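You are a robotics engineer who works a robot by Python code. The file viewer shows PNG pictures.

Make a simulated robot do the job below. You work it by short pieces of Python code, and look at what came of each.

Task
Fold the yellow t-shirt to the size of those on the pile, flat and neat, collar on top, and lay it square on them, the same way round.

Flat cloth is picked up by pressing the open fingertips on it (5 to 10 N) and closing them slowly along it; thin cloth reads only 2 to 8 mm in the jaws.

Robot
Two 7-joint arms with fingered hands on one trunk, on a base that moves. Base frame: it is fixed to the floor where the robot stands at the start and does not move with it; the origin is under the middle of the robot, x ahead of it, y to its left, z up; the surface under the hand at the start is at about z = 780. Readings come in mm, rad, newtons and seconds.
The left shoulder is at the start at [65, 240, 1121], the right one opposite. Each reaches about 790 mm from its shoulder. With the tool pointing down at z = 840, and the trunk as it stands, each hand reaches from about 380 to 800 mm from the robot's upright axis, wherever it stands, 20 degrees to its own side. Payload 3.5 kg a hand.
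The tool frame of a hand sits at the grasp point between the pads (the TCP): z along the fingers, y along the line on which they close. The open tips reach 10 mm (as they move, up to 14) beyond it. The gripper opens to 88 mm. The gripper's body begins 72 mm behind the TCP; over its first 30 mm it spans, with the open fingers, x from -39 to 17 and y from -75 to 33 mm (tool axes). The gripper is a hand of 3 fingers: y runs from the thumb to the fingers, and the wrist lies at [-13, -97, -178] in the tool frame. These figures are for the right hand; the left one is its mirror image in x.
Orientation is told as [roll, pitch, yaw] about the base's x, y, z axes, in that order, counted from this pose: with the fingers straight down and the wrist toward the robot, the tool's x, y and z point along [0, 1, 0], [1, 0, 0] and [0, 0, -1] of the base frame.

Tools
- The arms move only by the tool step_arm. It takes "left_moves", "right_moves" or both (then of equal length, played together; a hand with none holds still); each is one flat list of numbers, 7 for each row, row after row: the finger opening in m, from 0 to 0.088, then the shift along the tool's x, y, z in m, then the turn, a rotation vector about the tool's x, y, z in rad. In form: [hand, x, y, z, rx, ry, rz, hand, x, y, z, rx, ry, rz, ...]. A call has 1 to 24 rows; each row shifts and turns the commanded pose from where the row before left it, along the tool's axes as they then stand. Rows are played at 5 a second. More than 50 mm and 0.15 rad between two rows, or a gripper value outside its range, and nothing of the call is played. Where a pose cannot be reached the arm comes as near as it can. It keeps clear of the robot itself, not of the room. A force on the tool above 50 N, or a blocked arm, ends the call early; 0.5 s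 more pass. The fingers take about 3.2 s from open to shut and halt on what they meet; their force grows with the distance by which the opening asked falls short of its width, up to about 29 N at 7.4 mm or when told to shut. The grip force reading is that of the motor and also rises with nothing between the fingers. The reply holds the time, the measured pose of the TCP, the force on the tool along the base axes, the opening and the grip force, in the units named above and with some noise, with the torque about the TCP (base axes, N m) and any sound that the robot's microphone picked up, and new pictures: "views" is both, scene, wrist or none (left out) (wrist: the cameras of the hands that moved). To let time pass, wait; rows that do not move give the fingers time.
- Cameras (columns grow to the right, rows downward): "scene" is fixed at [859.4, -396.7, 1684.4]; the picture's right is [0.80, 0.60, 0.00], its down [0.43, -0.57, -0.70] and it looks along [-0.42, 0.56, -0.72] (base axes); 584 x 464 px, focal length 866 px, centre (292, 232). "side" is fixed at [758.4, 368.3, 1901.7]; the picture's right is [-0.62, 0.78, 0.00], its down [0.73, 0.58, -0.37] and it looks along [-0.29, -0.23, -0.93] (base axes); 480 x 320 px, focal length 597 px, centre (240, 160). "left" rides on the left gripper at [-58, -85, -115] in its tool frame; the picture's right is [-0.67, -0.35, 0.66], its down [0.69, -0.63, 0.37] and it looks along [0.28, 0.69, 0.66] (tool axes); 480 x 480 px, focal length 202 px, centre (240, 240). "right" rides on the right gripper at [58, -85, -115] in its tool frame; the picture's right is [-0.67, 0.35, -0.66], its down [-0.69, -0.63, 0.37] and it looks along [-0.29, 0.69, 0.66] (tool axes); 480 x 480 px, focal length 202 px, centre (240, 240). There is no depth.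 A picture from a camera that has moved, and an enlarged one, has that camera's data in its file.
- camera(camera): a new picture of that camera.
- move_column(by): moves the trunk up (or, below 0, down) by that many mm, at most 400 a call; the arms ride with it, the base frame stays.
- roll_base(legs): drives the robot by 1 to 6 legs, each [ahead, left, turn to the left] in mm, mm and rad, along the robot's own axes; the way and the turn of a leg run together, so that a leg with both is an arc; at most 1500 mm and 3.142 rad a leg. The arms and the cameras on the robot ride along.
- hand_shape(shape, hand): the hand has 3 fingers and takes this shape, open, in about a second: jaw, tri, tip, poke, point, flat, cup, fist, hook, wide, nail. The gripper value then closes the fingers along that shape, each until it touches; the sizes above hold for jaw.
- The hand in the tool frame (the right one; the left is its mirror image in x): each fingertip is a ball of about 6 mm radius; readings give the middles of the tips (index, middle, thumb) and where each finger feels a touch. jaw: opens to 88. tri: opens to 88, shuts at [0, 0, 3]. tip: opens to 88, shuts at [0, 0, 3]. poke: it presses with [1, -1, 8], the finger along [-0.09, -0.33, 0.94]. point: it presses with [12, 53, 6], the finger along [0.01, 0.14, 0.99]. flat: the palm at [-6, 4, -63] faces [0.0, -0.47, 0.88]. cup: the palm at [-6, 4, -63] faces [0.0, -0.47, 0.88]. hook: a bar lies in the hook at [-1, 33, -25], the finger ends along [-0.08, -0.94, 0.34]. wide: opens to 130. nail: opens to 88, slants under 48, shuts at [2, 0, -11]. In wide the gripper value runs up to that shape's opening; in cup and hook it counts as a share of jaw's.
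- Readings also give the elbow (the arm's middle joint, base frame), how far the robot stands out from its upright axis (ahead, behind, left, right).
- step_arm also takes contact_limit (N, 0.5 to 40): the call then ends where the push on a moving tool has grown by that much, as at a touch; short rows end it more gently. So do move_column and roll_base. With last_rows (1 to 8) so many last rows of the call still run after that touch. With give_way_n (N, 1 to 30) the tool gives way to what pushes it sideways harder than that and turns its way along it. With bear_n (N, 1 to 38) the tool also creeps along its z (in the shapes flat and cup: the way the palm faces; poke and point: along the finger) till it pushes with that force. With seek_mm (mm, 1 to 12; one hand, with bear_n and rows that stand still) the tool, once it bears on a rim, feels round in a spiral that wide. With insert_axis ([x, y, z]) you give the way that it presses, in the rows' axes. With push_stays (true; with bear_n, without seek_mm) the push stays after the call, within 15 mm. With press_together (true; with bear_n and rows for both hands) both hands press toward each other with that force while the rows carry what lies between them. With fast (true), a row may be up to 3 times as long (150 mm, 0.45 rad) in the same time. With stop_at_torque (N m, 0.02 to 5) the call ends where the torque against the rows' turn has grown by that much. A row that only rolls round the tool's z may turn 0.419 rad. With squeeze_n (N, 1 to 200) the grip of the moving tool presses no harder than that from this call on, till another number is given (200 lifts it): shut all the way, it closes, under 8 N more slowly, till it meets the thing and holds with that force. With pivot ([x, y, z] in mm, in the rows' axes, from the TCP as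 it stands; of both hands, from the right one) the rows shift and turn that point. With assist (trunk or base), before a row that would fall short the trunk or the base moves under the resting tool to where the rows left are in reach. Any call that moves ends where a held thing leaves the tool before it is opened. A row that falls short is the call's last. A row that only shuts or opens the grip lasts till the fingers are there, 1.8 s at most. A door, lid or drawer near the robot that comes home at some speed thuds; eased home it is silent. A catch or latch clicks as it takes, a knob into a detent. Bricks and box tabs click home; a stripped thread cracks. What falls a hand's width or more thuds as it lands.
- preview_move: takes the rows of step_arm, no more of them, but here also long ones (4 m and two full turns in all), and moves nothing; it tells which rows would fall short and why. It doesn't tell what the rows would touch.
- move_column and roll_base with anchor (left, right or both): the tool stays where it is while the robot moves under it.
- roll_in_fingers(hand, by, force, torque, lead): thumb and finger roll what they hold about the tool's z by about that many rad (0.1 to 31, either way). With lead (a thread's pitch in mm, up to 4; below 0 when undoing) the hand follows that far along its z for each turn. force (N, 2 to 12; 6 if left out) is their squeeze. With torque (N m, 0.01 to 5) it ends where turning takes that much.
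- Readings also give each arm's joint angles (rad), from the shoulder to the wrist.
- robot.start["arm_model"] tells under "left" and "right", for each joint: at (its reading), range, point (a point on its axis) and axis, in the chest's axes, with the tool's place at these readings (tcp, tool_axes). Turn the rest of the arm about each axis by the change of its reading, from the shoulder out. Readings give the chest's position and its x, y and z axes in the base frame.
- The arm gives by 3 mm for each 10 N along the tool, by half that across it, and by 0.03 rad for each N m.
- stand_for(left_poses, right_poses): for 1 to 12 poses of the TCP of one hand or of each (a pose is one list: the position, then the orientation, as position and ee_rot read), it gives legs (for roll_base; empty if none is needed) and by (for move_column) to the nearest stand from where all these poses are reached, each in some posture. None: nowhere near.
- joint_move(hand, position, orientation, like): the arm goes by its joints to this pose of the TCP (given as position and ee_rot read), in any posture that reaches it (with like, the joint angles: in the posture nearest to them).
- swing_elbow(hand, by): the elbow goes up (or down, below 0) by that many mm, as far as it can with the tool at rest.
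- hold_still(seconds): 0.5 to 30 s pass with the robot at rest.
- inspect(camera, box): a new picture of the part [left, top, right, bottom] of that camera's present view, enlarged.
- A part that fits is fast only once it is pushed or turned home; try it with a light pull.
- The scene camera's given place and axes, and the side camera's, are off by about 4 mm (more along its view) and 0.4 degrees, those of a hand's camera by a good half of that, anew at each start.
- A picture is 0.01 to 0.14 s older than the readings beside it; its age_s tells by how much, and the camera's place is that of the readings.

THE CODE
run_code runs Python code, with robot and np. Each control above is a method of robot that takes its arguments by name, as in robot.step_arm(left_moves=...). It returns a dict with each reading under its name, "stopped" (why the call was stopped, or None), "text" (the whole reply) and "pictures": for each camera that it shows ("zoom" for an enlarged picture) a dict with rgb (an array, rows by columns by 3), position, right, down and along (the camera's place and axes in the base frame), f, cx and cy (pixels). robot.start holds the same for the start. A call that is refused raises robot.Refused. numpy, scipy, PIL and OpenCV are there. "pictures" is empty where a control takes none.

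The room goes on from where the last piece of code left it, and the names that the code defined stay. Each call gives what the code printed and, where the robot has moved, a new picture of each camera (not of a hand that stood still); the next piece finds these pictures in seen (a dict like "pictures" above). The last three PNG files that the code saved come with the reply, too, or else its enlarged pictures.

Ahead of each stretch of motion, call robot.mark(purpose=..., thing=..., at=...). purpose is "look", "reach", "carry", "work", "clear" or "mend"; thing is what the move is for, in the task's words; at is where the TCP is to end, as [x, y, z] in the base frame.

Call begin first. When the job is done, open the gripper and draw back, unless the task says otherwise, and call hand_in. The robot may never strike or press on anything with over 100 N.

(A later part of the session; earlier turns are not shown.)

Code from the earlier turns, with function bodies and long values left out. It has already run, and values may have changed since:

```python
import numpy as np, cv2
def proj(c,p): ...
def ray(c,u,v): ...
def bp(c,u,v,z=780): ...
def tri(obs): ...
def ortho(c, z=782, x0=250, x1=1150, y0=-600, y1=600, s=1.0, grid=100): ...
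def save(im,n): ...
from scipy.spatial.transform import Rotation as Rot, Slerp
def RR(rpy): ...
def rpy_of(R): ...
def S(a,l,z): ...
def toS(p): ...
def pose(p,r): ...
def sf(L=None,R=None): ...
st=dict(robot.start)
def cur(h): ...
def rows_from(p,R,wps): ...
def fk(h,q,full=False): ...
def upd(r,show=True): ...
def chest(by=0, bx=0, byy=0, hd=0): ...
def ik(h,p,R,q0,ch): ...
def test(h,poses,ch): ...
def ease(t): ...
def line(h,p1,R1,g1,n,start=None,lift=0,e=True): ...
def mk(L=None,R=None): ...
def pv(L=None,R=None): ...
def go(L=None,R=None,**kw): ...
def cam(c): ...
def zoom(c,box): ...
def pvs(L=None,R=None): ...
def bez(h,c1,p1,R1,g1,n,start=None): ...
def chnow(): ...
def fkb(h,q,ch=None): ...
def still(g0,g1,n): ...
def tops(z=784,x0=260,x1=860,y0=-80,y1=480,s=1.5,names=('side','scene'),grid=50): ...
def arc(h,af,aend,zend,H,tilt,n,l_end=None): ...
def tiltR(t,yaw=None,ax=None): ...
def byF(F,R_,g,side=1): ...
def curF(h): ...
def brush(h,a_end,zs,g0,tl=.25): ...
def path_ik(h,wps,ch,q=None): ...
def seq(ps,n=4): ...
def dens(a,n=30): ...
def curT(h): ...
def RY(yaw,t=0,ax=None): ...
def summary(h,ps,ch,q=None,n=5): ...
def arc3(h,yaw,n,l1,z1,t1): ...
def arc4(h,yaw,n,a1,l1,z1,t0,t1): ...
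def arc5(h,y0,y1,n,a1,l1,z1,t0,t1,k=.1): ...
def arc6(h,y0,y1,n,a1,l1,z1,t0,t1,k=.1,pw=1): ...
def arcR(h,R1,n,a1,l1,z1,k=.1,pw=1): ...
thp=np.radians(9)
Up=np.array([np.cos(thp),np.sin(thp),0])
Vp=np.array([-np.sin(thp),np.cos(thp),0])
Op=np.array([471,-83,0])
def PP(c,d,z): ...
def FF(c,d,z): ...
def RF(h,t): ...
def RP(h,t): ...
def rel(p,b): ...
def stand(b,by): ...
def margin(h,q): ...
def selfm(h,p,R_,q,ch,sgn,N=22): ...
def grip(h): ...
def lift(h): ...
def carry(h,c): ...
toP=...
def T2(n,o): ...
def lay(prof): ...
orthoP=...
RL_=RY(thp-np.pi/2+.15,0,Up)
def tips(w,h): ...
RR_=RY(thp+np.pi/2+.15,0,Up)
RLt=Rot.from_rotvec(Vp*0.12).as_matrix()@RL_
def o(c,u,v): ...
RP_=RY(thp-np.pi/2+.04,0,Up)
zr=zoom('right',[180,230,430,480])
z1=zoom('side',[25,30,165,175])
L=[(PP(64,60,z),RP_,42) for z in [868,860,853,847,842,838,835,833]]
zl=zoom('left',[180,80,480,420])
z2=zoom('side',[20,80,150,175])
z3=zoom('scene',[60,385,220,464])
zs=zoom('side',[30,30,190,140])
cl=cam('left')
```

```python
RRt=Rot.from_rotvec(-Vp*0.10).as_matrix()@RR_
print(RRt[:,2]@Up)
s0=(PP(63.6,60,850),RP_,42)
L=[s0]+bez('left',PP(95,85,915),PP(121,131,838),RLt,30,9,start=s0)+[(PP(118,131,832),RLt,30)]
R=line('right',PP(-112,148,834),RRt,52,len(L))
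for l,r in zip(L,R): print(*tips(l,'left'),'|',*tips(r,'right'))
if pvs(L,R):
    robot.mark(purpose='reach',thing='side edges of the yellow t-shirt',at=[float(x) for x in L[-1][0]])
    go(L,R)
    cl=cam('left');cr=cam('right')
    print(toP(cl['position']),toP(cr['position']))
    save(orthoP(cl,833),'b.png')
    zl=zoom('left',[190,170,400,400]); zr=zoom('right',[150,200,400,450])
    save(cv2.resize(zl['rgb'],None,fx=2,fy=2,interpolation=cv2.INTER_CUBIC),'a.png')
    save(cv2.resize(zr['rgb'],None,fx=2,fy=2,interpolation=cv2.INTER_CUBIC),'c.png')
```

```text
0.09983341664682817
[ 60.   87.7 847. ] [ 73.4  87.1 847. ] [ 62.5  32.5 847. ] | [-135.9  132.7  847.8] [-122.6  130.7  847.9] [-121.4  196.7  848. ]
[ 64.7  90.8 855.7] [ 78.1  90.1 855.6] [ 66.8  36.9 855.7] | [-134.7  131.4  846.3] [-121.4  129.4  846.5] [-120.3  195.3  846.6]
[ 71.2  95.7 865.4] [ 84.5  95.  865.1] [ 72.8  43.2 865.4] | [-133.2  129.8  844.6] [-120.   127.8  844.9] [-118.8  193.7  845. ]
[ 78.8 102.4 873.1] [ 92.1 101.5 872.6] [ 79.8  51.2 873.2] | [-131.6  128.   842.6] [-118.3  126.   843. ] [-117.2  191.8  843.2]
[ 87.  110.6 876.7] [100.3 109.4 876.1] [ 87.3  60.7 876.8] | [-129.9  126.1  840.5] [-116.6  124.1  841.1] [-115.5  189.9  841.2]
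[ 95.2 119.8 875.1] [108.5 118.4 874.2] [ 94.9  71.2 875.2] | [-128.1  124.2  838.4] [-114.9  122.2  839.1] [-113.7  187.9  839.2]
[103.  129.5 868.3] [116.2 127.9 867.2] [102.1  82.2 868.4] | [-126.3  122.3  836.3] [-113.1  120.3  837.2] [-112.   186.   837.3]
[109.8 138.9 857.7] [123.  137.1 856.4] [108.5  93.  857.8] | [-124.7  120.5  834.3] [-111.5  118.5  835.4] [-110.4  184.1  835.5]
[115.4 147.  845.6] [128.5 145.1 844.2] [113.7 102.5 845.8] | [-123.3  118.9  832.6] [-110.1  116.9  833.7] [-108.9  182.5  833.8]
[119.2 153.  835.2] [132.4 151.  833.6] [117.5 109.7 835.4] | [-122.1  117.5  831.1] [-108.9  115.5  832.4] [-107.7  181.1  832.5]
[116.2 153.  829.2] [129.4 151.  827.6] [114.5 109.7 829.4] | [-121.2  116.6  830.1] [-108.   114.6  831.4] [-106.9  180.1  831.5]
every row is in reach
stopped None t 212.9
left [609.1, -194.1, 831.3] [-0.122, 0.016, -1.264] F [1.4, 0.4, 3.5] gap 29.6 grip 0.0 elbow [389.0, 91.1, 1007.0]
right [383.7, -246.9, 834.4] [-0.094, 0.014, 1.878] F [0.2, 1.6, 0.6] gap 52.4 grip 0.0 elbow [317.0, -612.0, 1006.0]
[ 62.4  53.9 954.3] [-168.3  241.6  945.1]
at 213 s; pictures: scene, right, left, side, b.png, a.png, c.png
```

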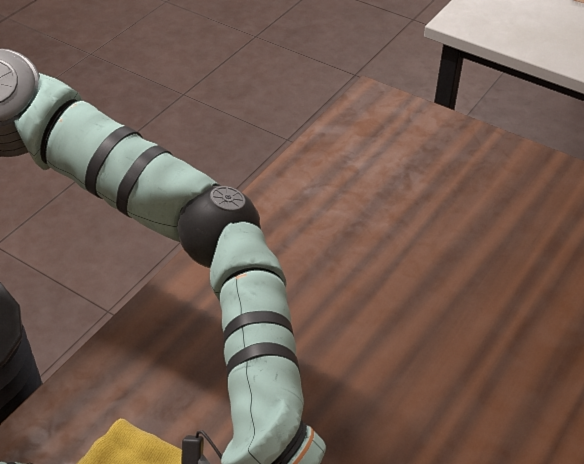

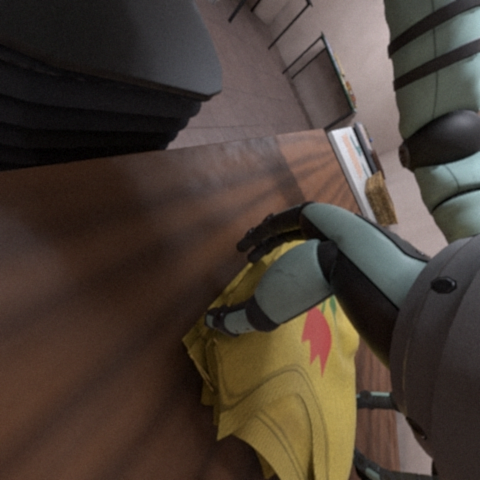

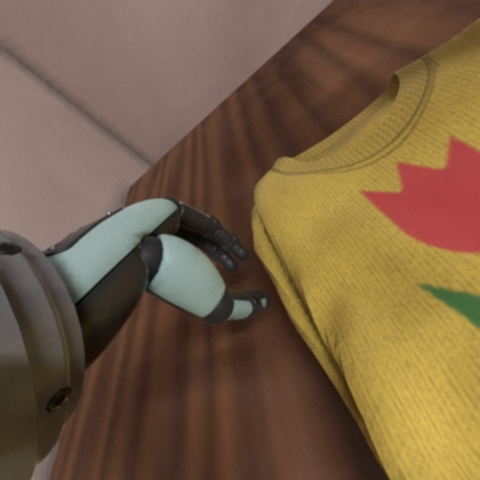

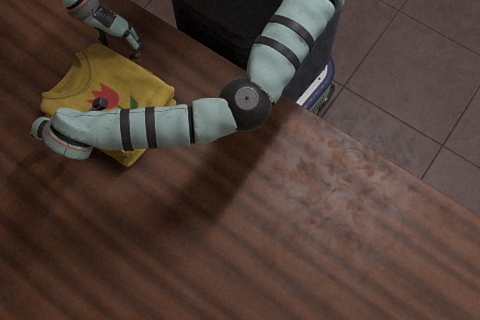

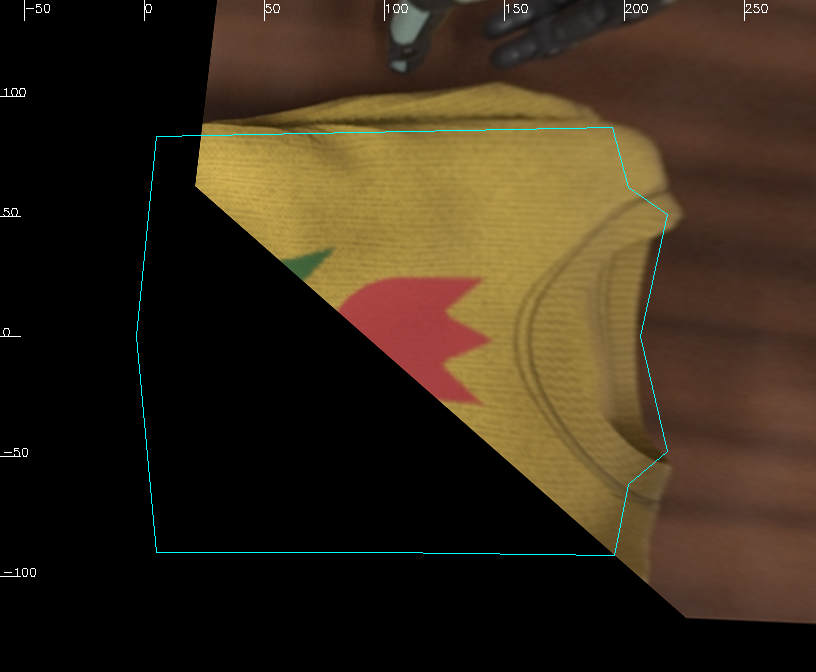

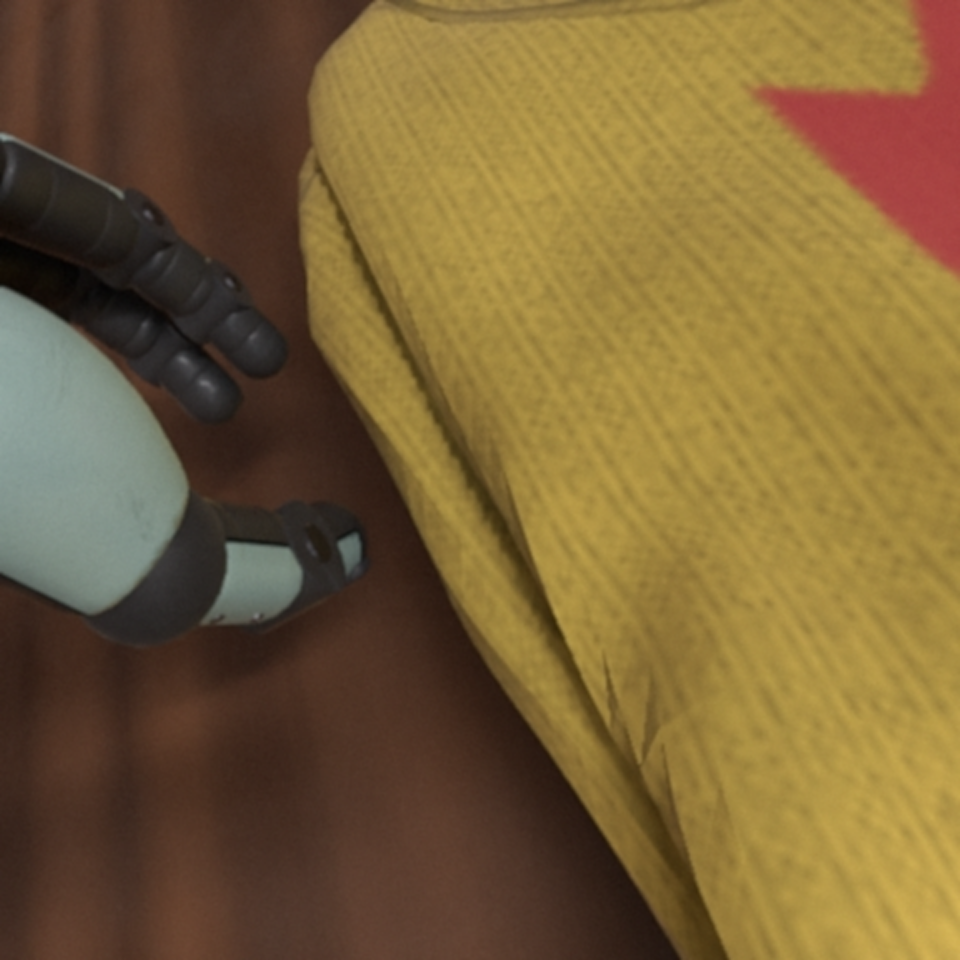

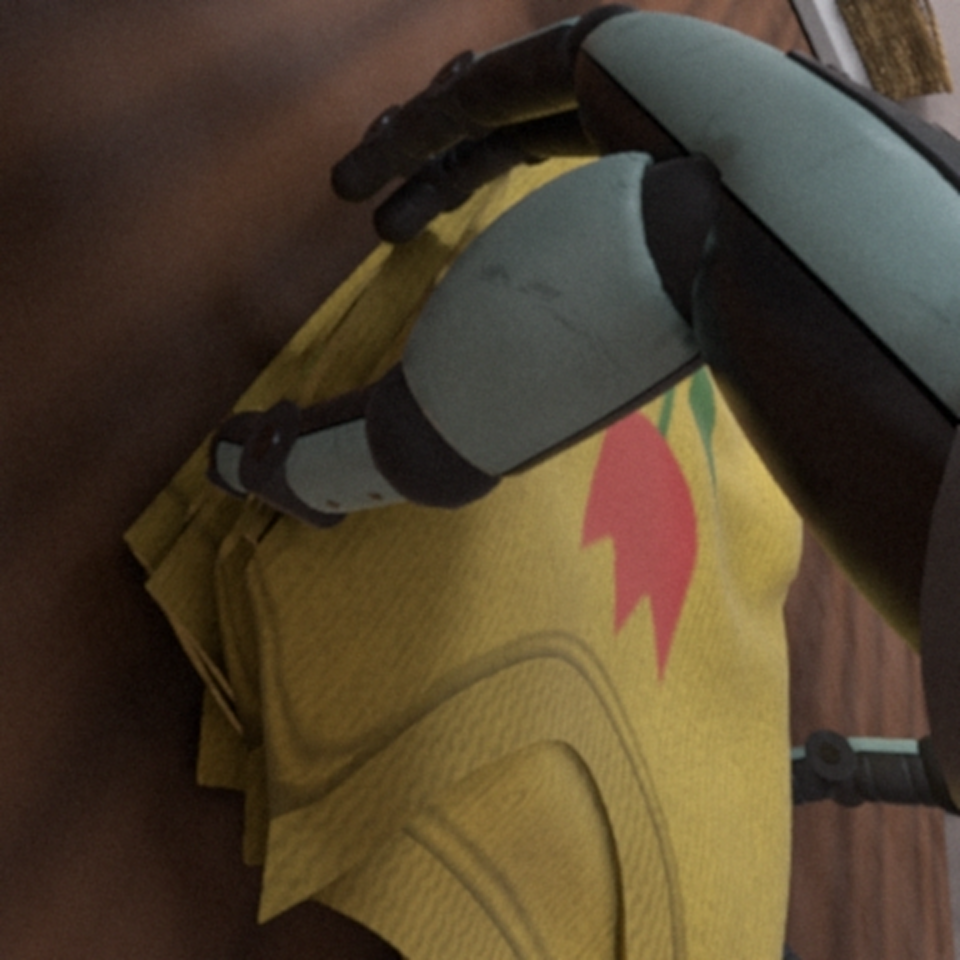

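```python
L=[(PP(c,d,z),RLt,30) for c,d,z in [(116,126,832.5),(113,123,833),(109,123,833),(105,123,833),(101,123,833),(97.5,123,833),(94,123,833),(91,123,833),(90,123,833),(90,123,833)]]
R=[(PP(c,148,834),RRt,52) for c in [-110,-108,-107,-106,-105,-104,-103,-102,-101,-101]]
robot.mark(purpose='work',thing='square the edges of the yellow t-shirt',at=[float(x) for x in L[-1][0]])
go(L,R)
print([x for x in st['text'].split('\n') if 'touch' in x])
cl=cam('left');cr=cam('right')
save(orthoP(cl,838),'b.png')
zl=zoom('left',[190,170,400,400]); zr=zoom('right',[150,200,400,450])
save(np.hstack([zl['rgb'],zr['rgb']]),'c.png')
z1=zoom('side',[25,30,165,175]); 
save(orthoP(z1,835),'a.png')
```

```text
stopped None t 215.4
left [578.9, -189.9, 832.5] [-0.114, 0.019, -1.264] F [1.4, 0.2, 3.0] gap 31.3 grip 0.0 elbow [383.0, 121.0, 1005.0]
right [394.0, -244.4, 833.8] [-0.105, 0.018, 1.878] F [0.3, 1.5, -0.8] gap 52.4 grip 0.1 elbow [321.0, -607.0, 1006.0]
[]
at 215 s; pictures: scene, right, left, side, b.png, c.png, a.png
```

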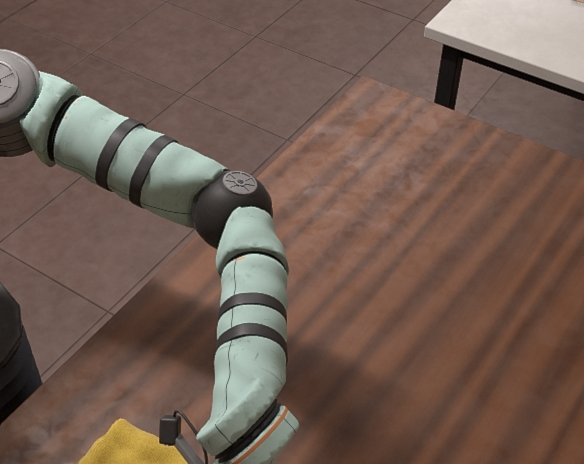

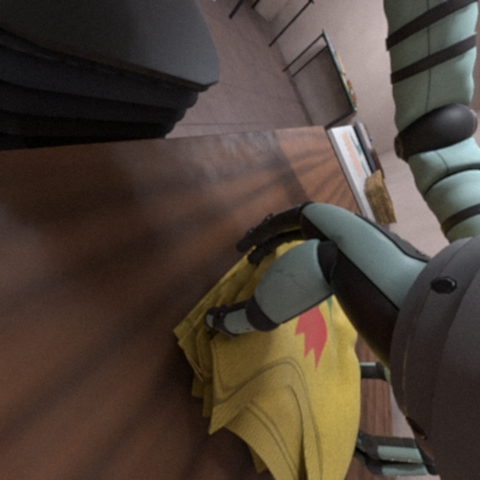

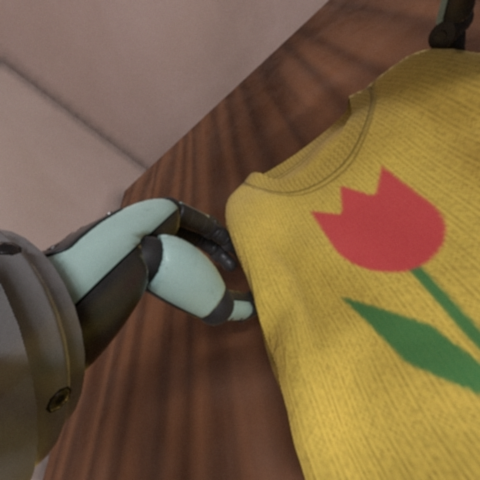

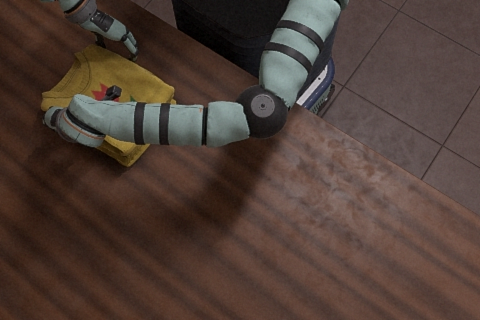

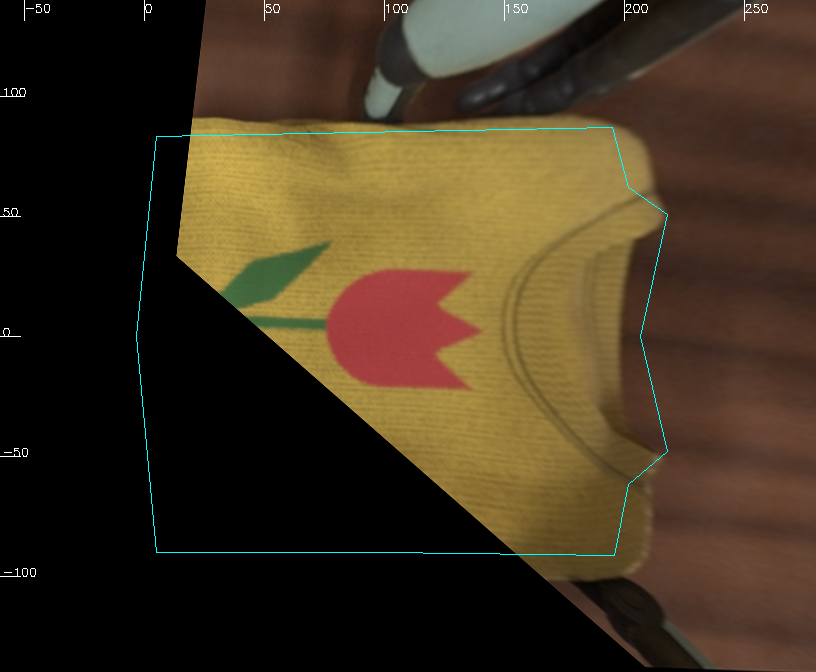

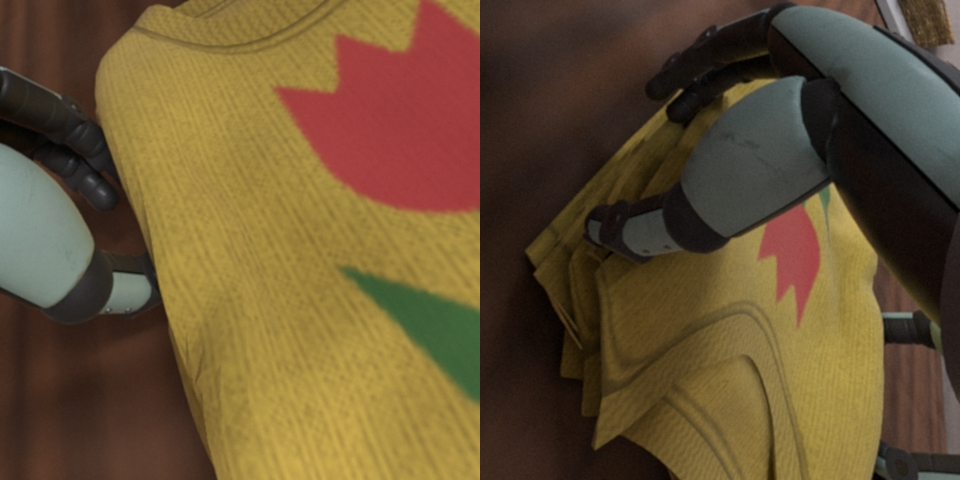

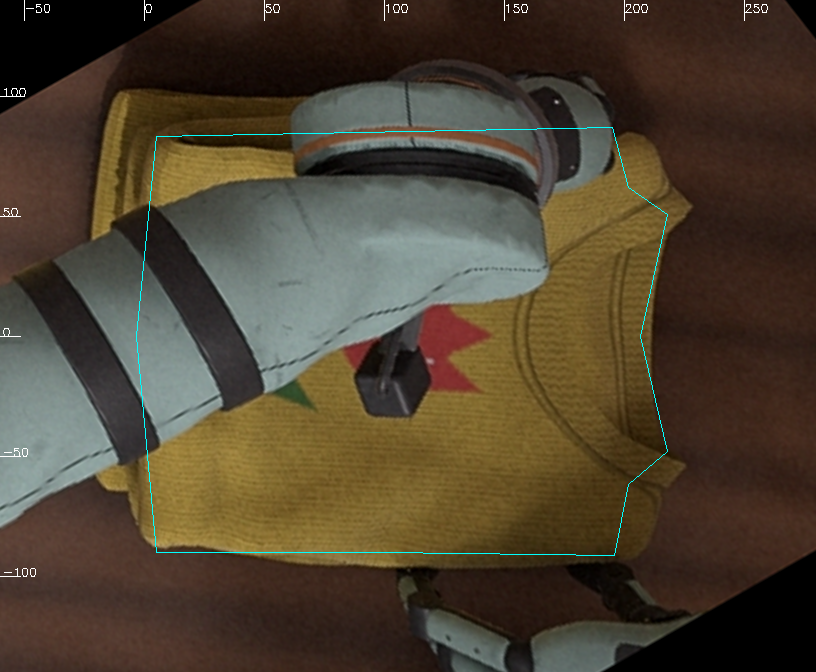

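```python
L=[(PP(c,123,833),RLt,30) for c in [90,90,90,90,90,90]]+[(PP(c,d,z),RLt,g) for c,d,z,g in [(93,123,833,30),(100,123,833,30),(110,122,835,31),(121,119,843,36),(130,112,858,42)]]
R=[(PP(c,148,834),RRt,52) for c in [-98,-95.5,-93.5,-93,-93,-93]]+[(PP(c,d,z),RRt,g) for c,d,z,g in [(-96,148,834,52),(-102,148,834,52),(-111,150,836,52),(-120,155,843,56),(-127,162,856,61)]]
go(L,R)
robot.mark(purpose='clear',thing='yellow t-shirt',at=[float(x) for x in L[-1][0]])
cl=cam('left');cr=cam('right');print(toP(cl['position']))
save(orthoP(cl,835),'b.png')
zl=zoom('left',[230,150,480,440]); zr=zoom('right',[180,230,430,480])
save(np.hstack([zl['rgb'],zr['rgb']]),'c.png')
z1=zoom('side',[25,30,165,175]); 
save(orthoP(z1,835),'a.png')
```

```text
stopped None t 218.2
left [616.9, -173.4, 858.6] [-0.124, 0.016, -1.264] F [0.4, 0.4, 1.5] gap 39.8 grip 0.1 elbow [389.0, 102.0, 1020.0]
right [371.2, -262.5, 856.1] [-0.101, 0.009, 1.878] F [-0.6, 1.4, -0.1] gap 60.2 grip 0.1 elbow [305.0, -628.0, 1019.0]
[ 73.9  34.7 981.7]
at 218 s; pictures: scene, right, left, side, b.png, c.png, a.png
```

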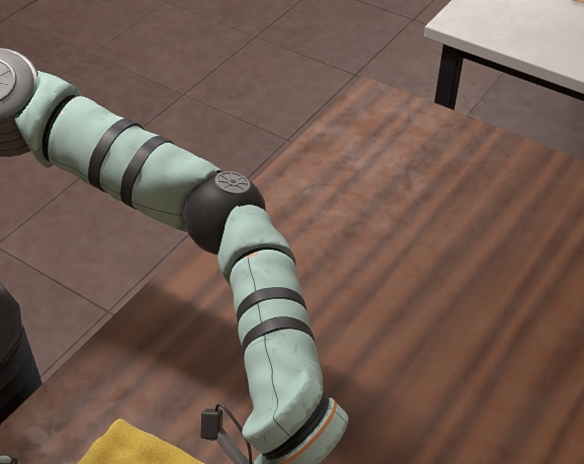

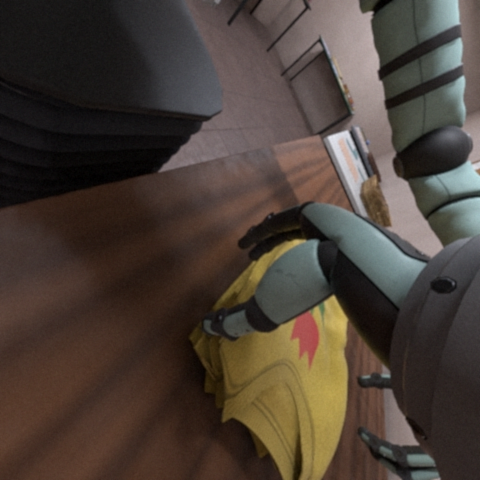

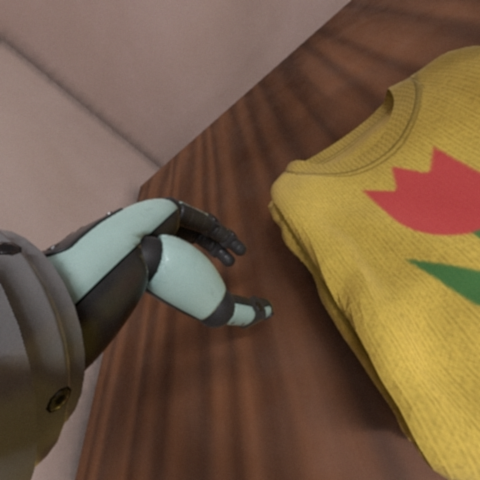

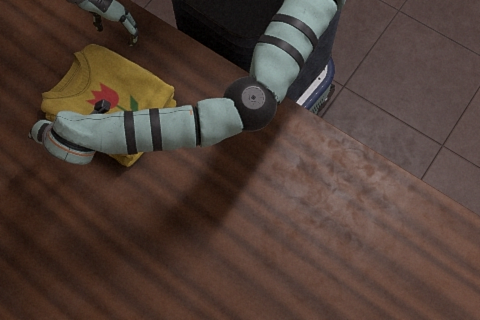

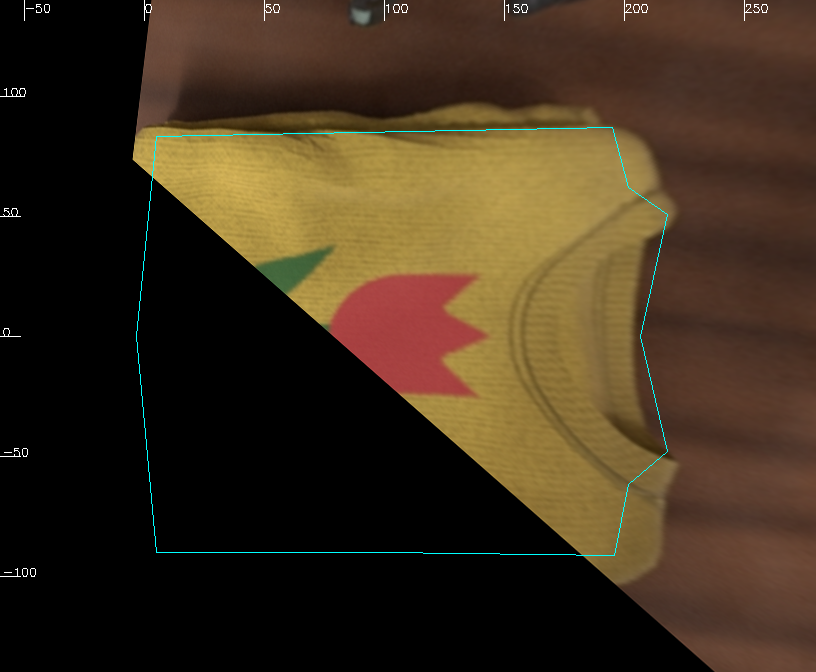

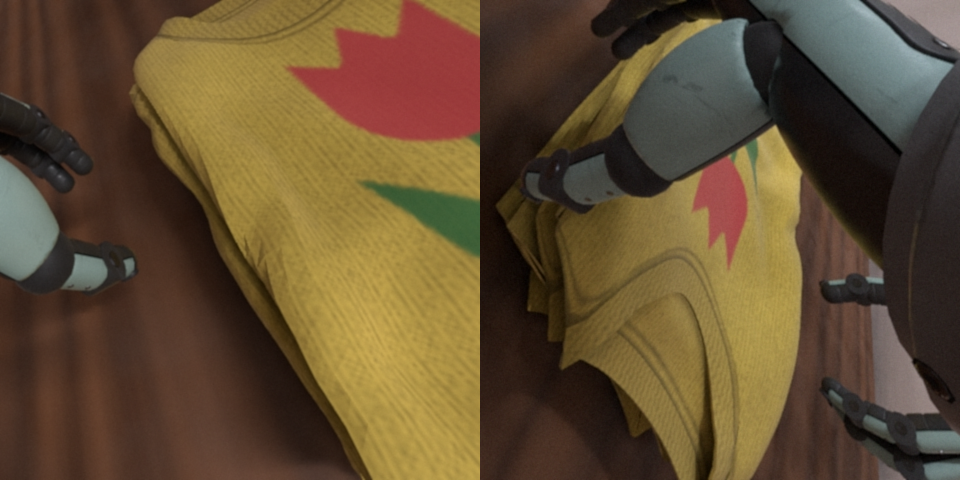

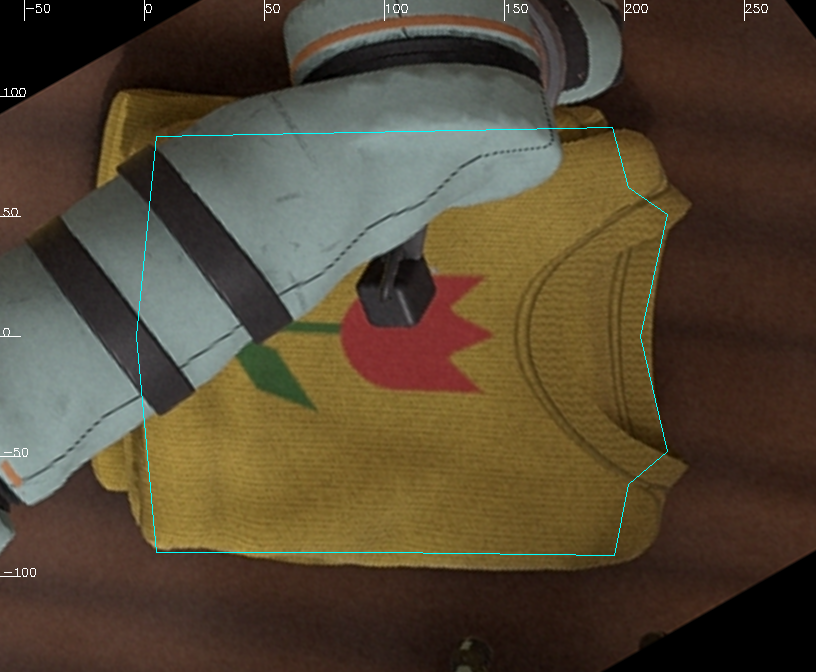

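```python
def ymask(c):
    hsv=cv2.cvtColor(np.ascontiguousarray(c['rgb']),cv2.COLOR_RGB2HSV)
    return (hsv[...,0]>17)&(hsv[...,0]<35)&(hsv[...,1]>110)&(hsv[...,2]>60)
m=ymask(zr)
for v in range(170,480,30):
    us=np.nonzero(m[v])[0]
    if len(us)==0: continue
    u=us.max();d=ray(zr,u+1,v+.5);out=[]
    for c in [70,80]:
        s=(c-(zr['position']-Op)@Up)/(d@Up);out.append(toP(zr['position']+s*d))
    print('far sil',u,v,*out)
for u,v in [(440,54),(455,49),(470,46),(479,46)]:
    d=ray(cl,u,v);out=[]
    for c in [-80,-90]:
        s=(c-(cl['position']-Op)@Up)/(d@Up);out.append(toP(cl['position']+s*d))
    print('near sil',*out)
save(cv2.resize(zr['rgb'],None,fx=2,fy=2,interpolation=cv2.INTER_CUBIC),'b.png')
```

```text
far sil 323 170 [ 70.   25.5 858.5] [ 80.   16.4 854.3]
far sil 345 200 [ 70.   52.3 874. ] [ 80.   44.2 870.4]
far sil 369 230 [ 70.   74.2 887.9] [ 80.   67.  884.8]
far sil 396 260 [ 70.   92.2 900.9] [ 80.   85.8 898.3]
far sil 322 290 [ 70.  114.7 861.6] [ 80.  109.2 857.4]
far sil 320 320 [ 70.  131.3 861.2] [ 80.  126.4 857.1]
far sil 317 350 [ 70.  146.3 860.3] [ 80.  142.  856.2]
far sil 311 380 [ 70.  160.3 858.1] [ 80.  156.5 853.9]
far sil 301 410 [ 70.  173.7 854.2] [ 80.  170.4 849.8]
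far sil 289 440 [ 70.  186.4 849.6] [ 80.  183.7 845. ]
far sil 275 470 [ 70.  198.6 844.4] [ 80.  196.3 839.6]
near sil [-80.  203.6 846. ] [-90.  214.6 837.1]
near sil [-80.  192.  850.7] [-90.  202.2 842.2]
near sil [-80.  181.5 853.7] [-90.  191.1 845.4]
near sil [-80.  175.5 854.3] [-90.  184.7 846. ]
at 218 s; pictures: b.png
```

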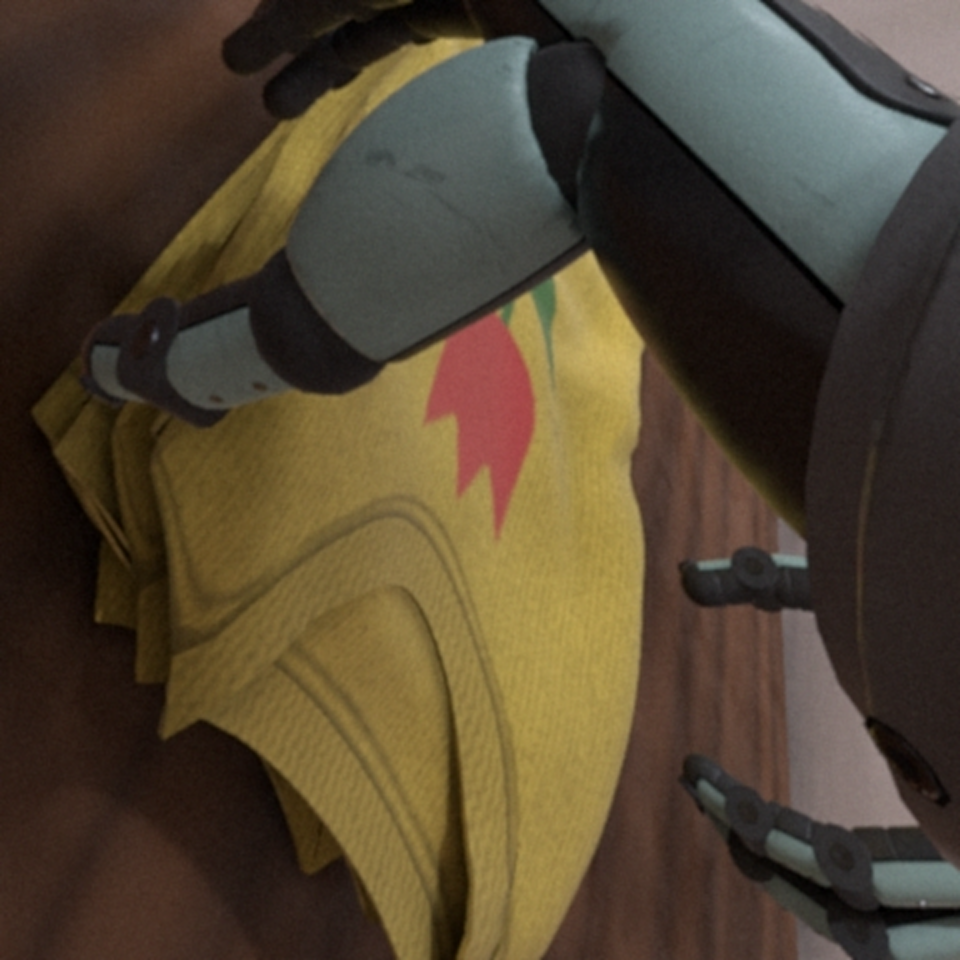

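```python
RLf=Rot.from_rotvec(Vp*0.2).as_matrix()@RL_
RRp=Rot.from_rotvec(-Vp*0.25).as_matrix()@RY(thp+np.pi/2+.05,0,Up)
L=bez('left',PP(122,126,828),PP(97,127,833),RLf,30,12)
R=bez('right',PP(-70,150,940),PP(64,128,868),RRp,33,12)
for l,r in zip(L,R): print(*tips(l,'left'),'|',*tips(r,'right'))
L2=L+[L[-1]]*3;R2=R+[(PP(64,128,z),RRp,33) for z in (856,846,835)]
pvs(L2,R2)
```

```text
[128.  139.9 852.7] [141.1 137.9 851. ] [124.8  87.8 853. ] | [-130.   126.   860.5] [-116.8  124.1  862. ] [-115.2  195.5  861.7]
[126.6 141.3 848.9] [139.7 139.3 847.2] [123.6  90.  849.2] | [-120.9  125.3  870.2] [-107.7  123.5  871.7] [-106.8  192.7  871.4]
[124.7 142.8 844.8] [137.9 140.8 843. ] [121.9  92.3 845.1] | [-109.   124.2  879.8] [-95.8 122.4 881.6] [-95.8 189.4 881.1]
[122.4 144.4 840.8] [135.5 142.4 838.9] [119.6  94.7 841.1] | [-94.3 122.6 888.1] [-81.2 121.  890. ] [-82.  185.7 889.5]
[119.5 145.9 837.2] [132.6 143.9 835.1] [116.9  97.  837.5] | [-77.1 120.6 894. ] [-64.  119.1 896.2] [-65.7 181.5 895.5]
[116.2 147.2 834.1] [129.3 145.2 832. ] [113.7  99.1 834.5] | [-57.7 118.2 896.9] [-44.6 116.9 899.2] [-47.2 177.1 898.4]
[112.5 148.2 831.9] [125.6 146.2 829.6] [110.2 100.9 832.2] | [-36.7 115.7 896.4] [-23.5 114.5 898.9] [-27.  172.4 898. ]
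[108.6 148.9 830.4] [121.7 146.9 828.1] [106.4 102.4 830.8] | [-14.8 113.  892.7] [ -1.7 112.  895.5] [ -5.8 167.6 894.4]
[104.7 149.2 829.7] [117.7 147.2 827.3] [102.6 103.6 830.1] | [  7.  110.5 886.5] [ 20.1 109.6 889.4] [ 15.2 162.8 888.2]
[100.9 149.3 829.6] [113.9 147.3 827.1] [ 98.9 104.5 830. ] | [ 27.5 108.2 878.8] [ 40.5 107.4 881.8] [ 35.1 158.4 880.5]
[ 97.6 149.2 829.9] [110.6 147.2 827.3] [ 95.7 105.2 830.3] | [ 45.3 106.4 870.7] [ 58.3 105.7 873.9] [ 52.4 154.3 872.4]
[ 95.  149.  830.3] [108.  147.  827.7] [ 93.3 105.7 830.7] | [ 59.1 105.3 863.6] [ 72.  104.6 867. ] [ 65.9 151.  865.4]
every row is in reach
at 218 s; pictures: scene, side
```

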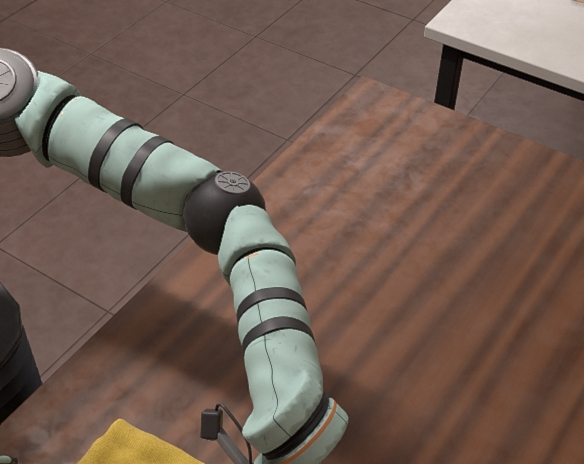

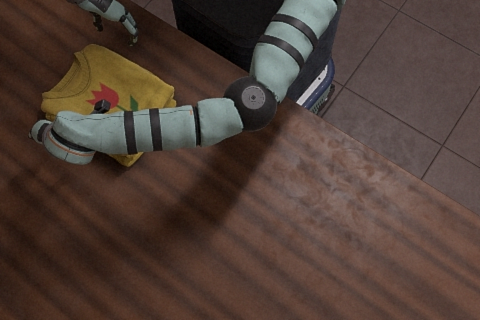

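```python
R=bez('right',PP(-70,152,940),PP(64,131,868),RRp,33,12)
robot.mark(purpose='reach',thing='raised far edge of the yellow t-shirt',at=[float(x) for x in R[-1][0]])
go(L,R)
cl=cam('left');cr=cam('right');print(toP(cl['position']),toP(cr['position']))
print([x for x in st['text'].split('\n') if 'touch' in x])
```

```text
stopped None t 221.0
left [586.3, -193.3, 832.8] [-0.19, 0.028, -1.267] F [1.8, 0.9, 1.7] gap 30.3 grip 0.1 elbow [387.0, 104.0, 1007.0]
right [555.1, -203.7, 866.9] [-0.243, 0.016, 1.773] F [-0.3, 0.9, -1.5] gap 32.6 grip 0.0 elbow [369.0, -532.0, 1021.0]
[ 48.9  49.6 959.7] [-17.6 219.6 966.7]
[]
at 221 s; pictures: scene, right, left, side
```

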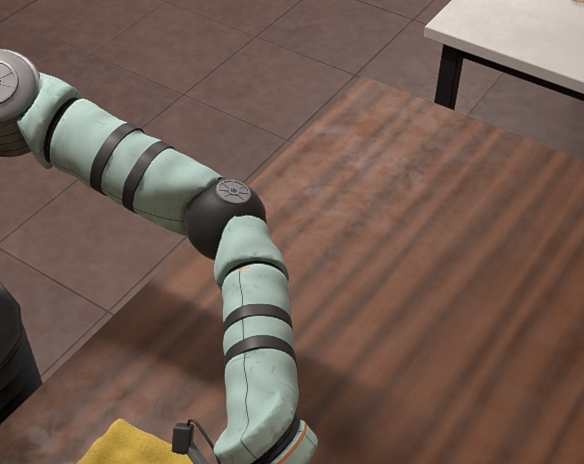

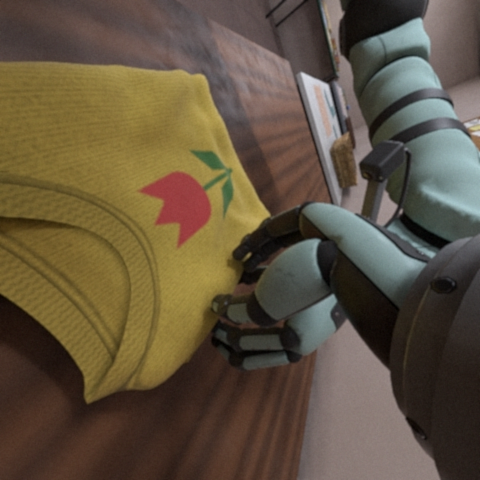

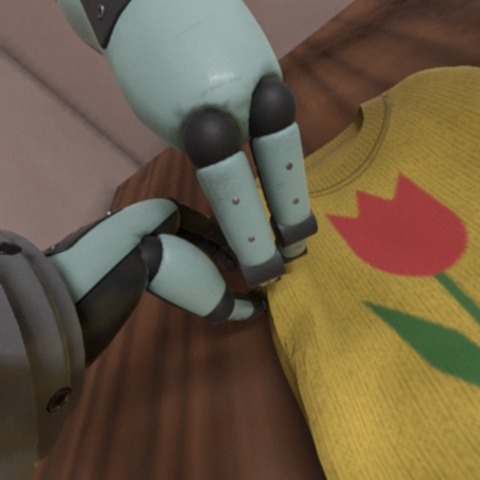

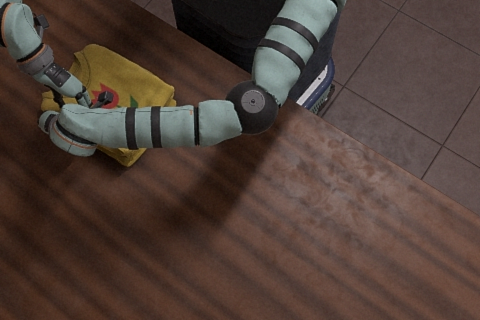

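```python
cr0=cr
for u,v in [(20,62),(80,65),(130,67),(175,70),(202,74),(215,105),(232,150),(250,185),(268,214)]:
    d=ray(cr0,u,v);out=[]
    for dd in [5,12]:
        s=(dd+(cr0['position']-Op)@Vp)/(-(d@Vp));out.append(toP(cr0['position']+s*d))
    s=(-85-(cr0['position']-Op)@Up)/(d@Up);out.append(toP(cr0['position']+s*d))
    print(u,v,*out)
R=[(PP(64,131,z),RRp,33) for z in [860,853,847,842,838,835,832]]
robot.mark(purpose='work',thing='pat the yellow t-shirt flat',at=[float(x) for x in PP(64,131,838)])
go(None,R,contact_limit=8)
print(toP(cur('right')[0]),[x for x in st['text'].split('\n') if 'touch' in x])
zl=zoom('left',[180,150,420,420]); zr=zoom('right',[120,180,360,420])
save(np.hstack([zl['rgb'],zr['rgb']]),'c.png')
```

```text
20 62 [-226.9    5.   626.1] [-220.1   12.   637.2] [-85.  150.4 857. ]
80 65 [-167.7    5.   719.5] [-162.8   12.   727.5] [-85.  123.2 855.6]
130 67 [-128.     5.   782.8] [-124.4   12.   788.8] [-85.   88.5 854.4]
175 70 [-97.2   5.  830.3] [-94.6  12.  834.8] [-85.   37.8 851.1]
202 74 [-79.4   5.  854.7] [-77.4  12.  858.4] [-85.  -14.4 844.6]
215 105 [-52.8   5.  852.5] [-51.6  12.  856.3] [ -85.  -191.3  748.1]
232 150 [ -8.5   5.  846.7] [ -8.8  12.  850.7] [ -85.  1811.8 1856.9]
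250 185 [ 35.2   5.  847.1] [ 33.5  12.  851. ] [ -85.   493.8 1119.5]
268 214 [ 78.1   5.  851.5] [ 75.   12.  855.2] [ -85.   370.8 1047.9]
stopped stopped in row 7 (right hand): the force on the tool changed by as much as was asked; the commanded pose now lies on the row's line, as far along as the tool got t 223.4
left [586.1, -193.4, 832.9] [-0.19, 0.028, -1.267] F [1.0, 1.0, 1.1] gap 29.9 grip 0.0 elbow [387.0, 103.0, 1007.0]
right [554.7, -201.5, 840.5] [-0.257, 0.012, 1.775] F [0.9, 0.3, 3.1] gap 29.2 grip 0.1 elbow [366.0, -532.0, 1005.0]
[ 64.1 130.1 840.5] []
at 224 s; pictures: scene, right, side, c.png
```

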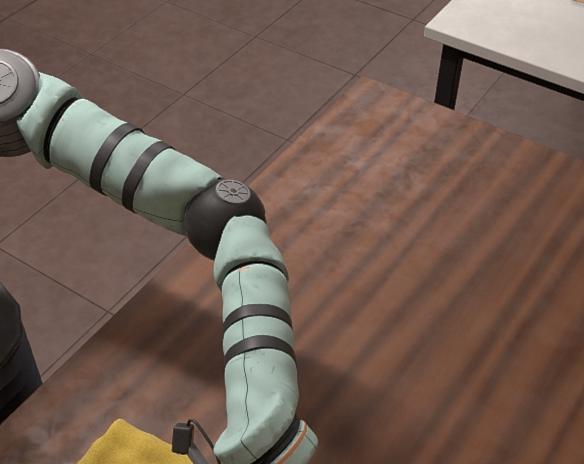

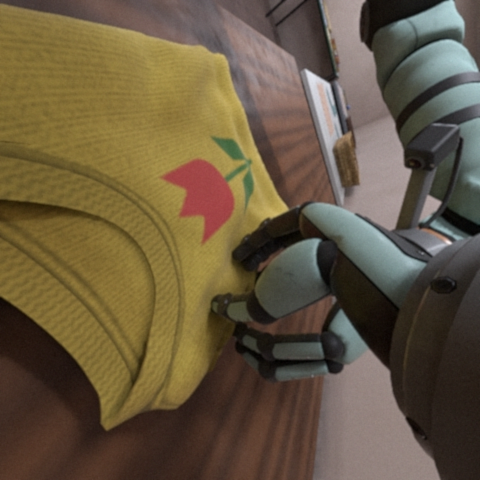

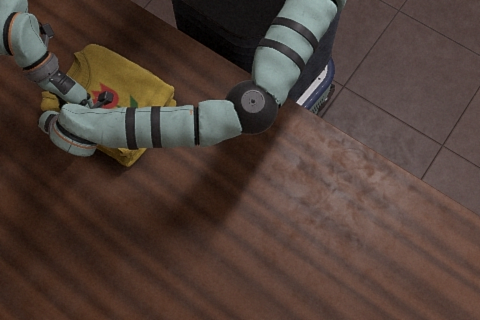

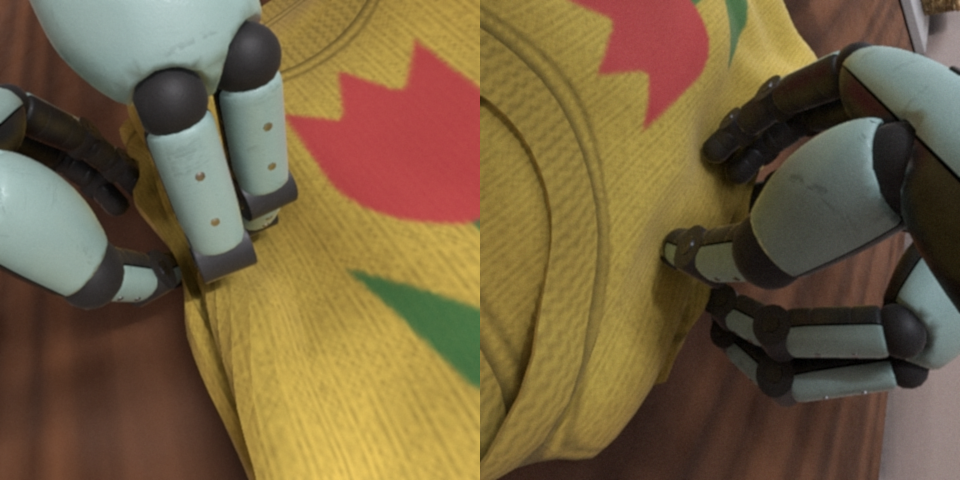

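```python
s0=(PP(64,130,850),RRp,33)
RRn=Rot.from_rotvec(-Vp*0.15).as_matrix()@RY(thp+np.pi/2+.05,0,Up)
R=[s0]+bez('right',PP(40,132,925),PP(-82,135,876),RRn,46,10,start=s0)
L=[(PP(97,127,833),RLf,30)]*3+[(PP(100,127,833),RLf,30),(PP(107,126,833),RLf,30)]+bez('left',PP(135,125,836),PP(132,100,872),RLt,46,6,start=(PP(107,126,833),RLf,30))
print(len(L),len(R))
if pvs(L,R):
    robot.mark(purpose='clear',thing='yellow t-shirt',at=[float(x) for x in R[-1][0]])
    go(L,R)
    cl=cam('left');cr=cam('right');print(toP(cl['position']),toP(cr['position']))
    save(orthoP(cl,835),'b.png')
    zr=zoom('right',[180,200,460,480])
    save(cv2.resize(zr['rgb'],None,fx=2,fy=2,interpolation=cv2.INTER_CUBIC),'c.png')
    z1=zoom('side',[25,30,165,175]); 
    save(orthoP(z1,835),'a.png')
```

```text
11 11
every row is in reach
stopped None t 226.4
left [617.1, -161.1, 872.1] [-0.121, 0.014, -1.264] F [0.3, 0.5, 0.9] gap 44.5 grip 0.1 elbow [388.0, 113.0, 1027.0]
right [410.6, -230.0, 875.0] [-0.152, 0.009, 1.779] F [0.3, 0.5, -1.1] gap 45.2 grip 0.1 elbow [331.0, -599.0, 1021.0]
[ 75.3  22.3 994.9] [-154.4  223.8  981.3]
at 226 s; pictures: scene, right, left, side, b.png, c.png, a.png
```

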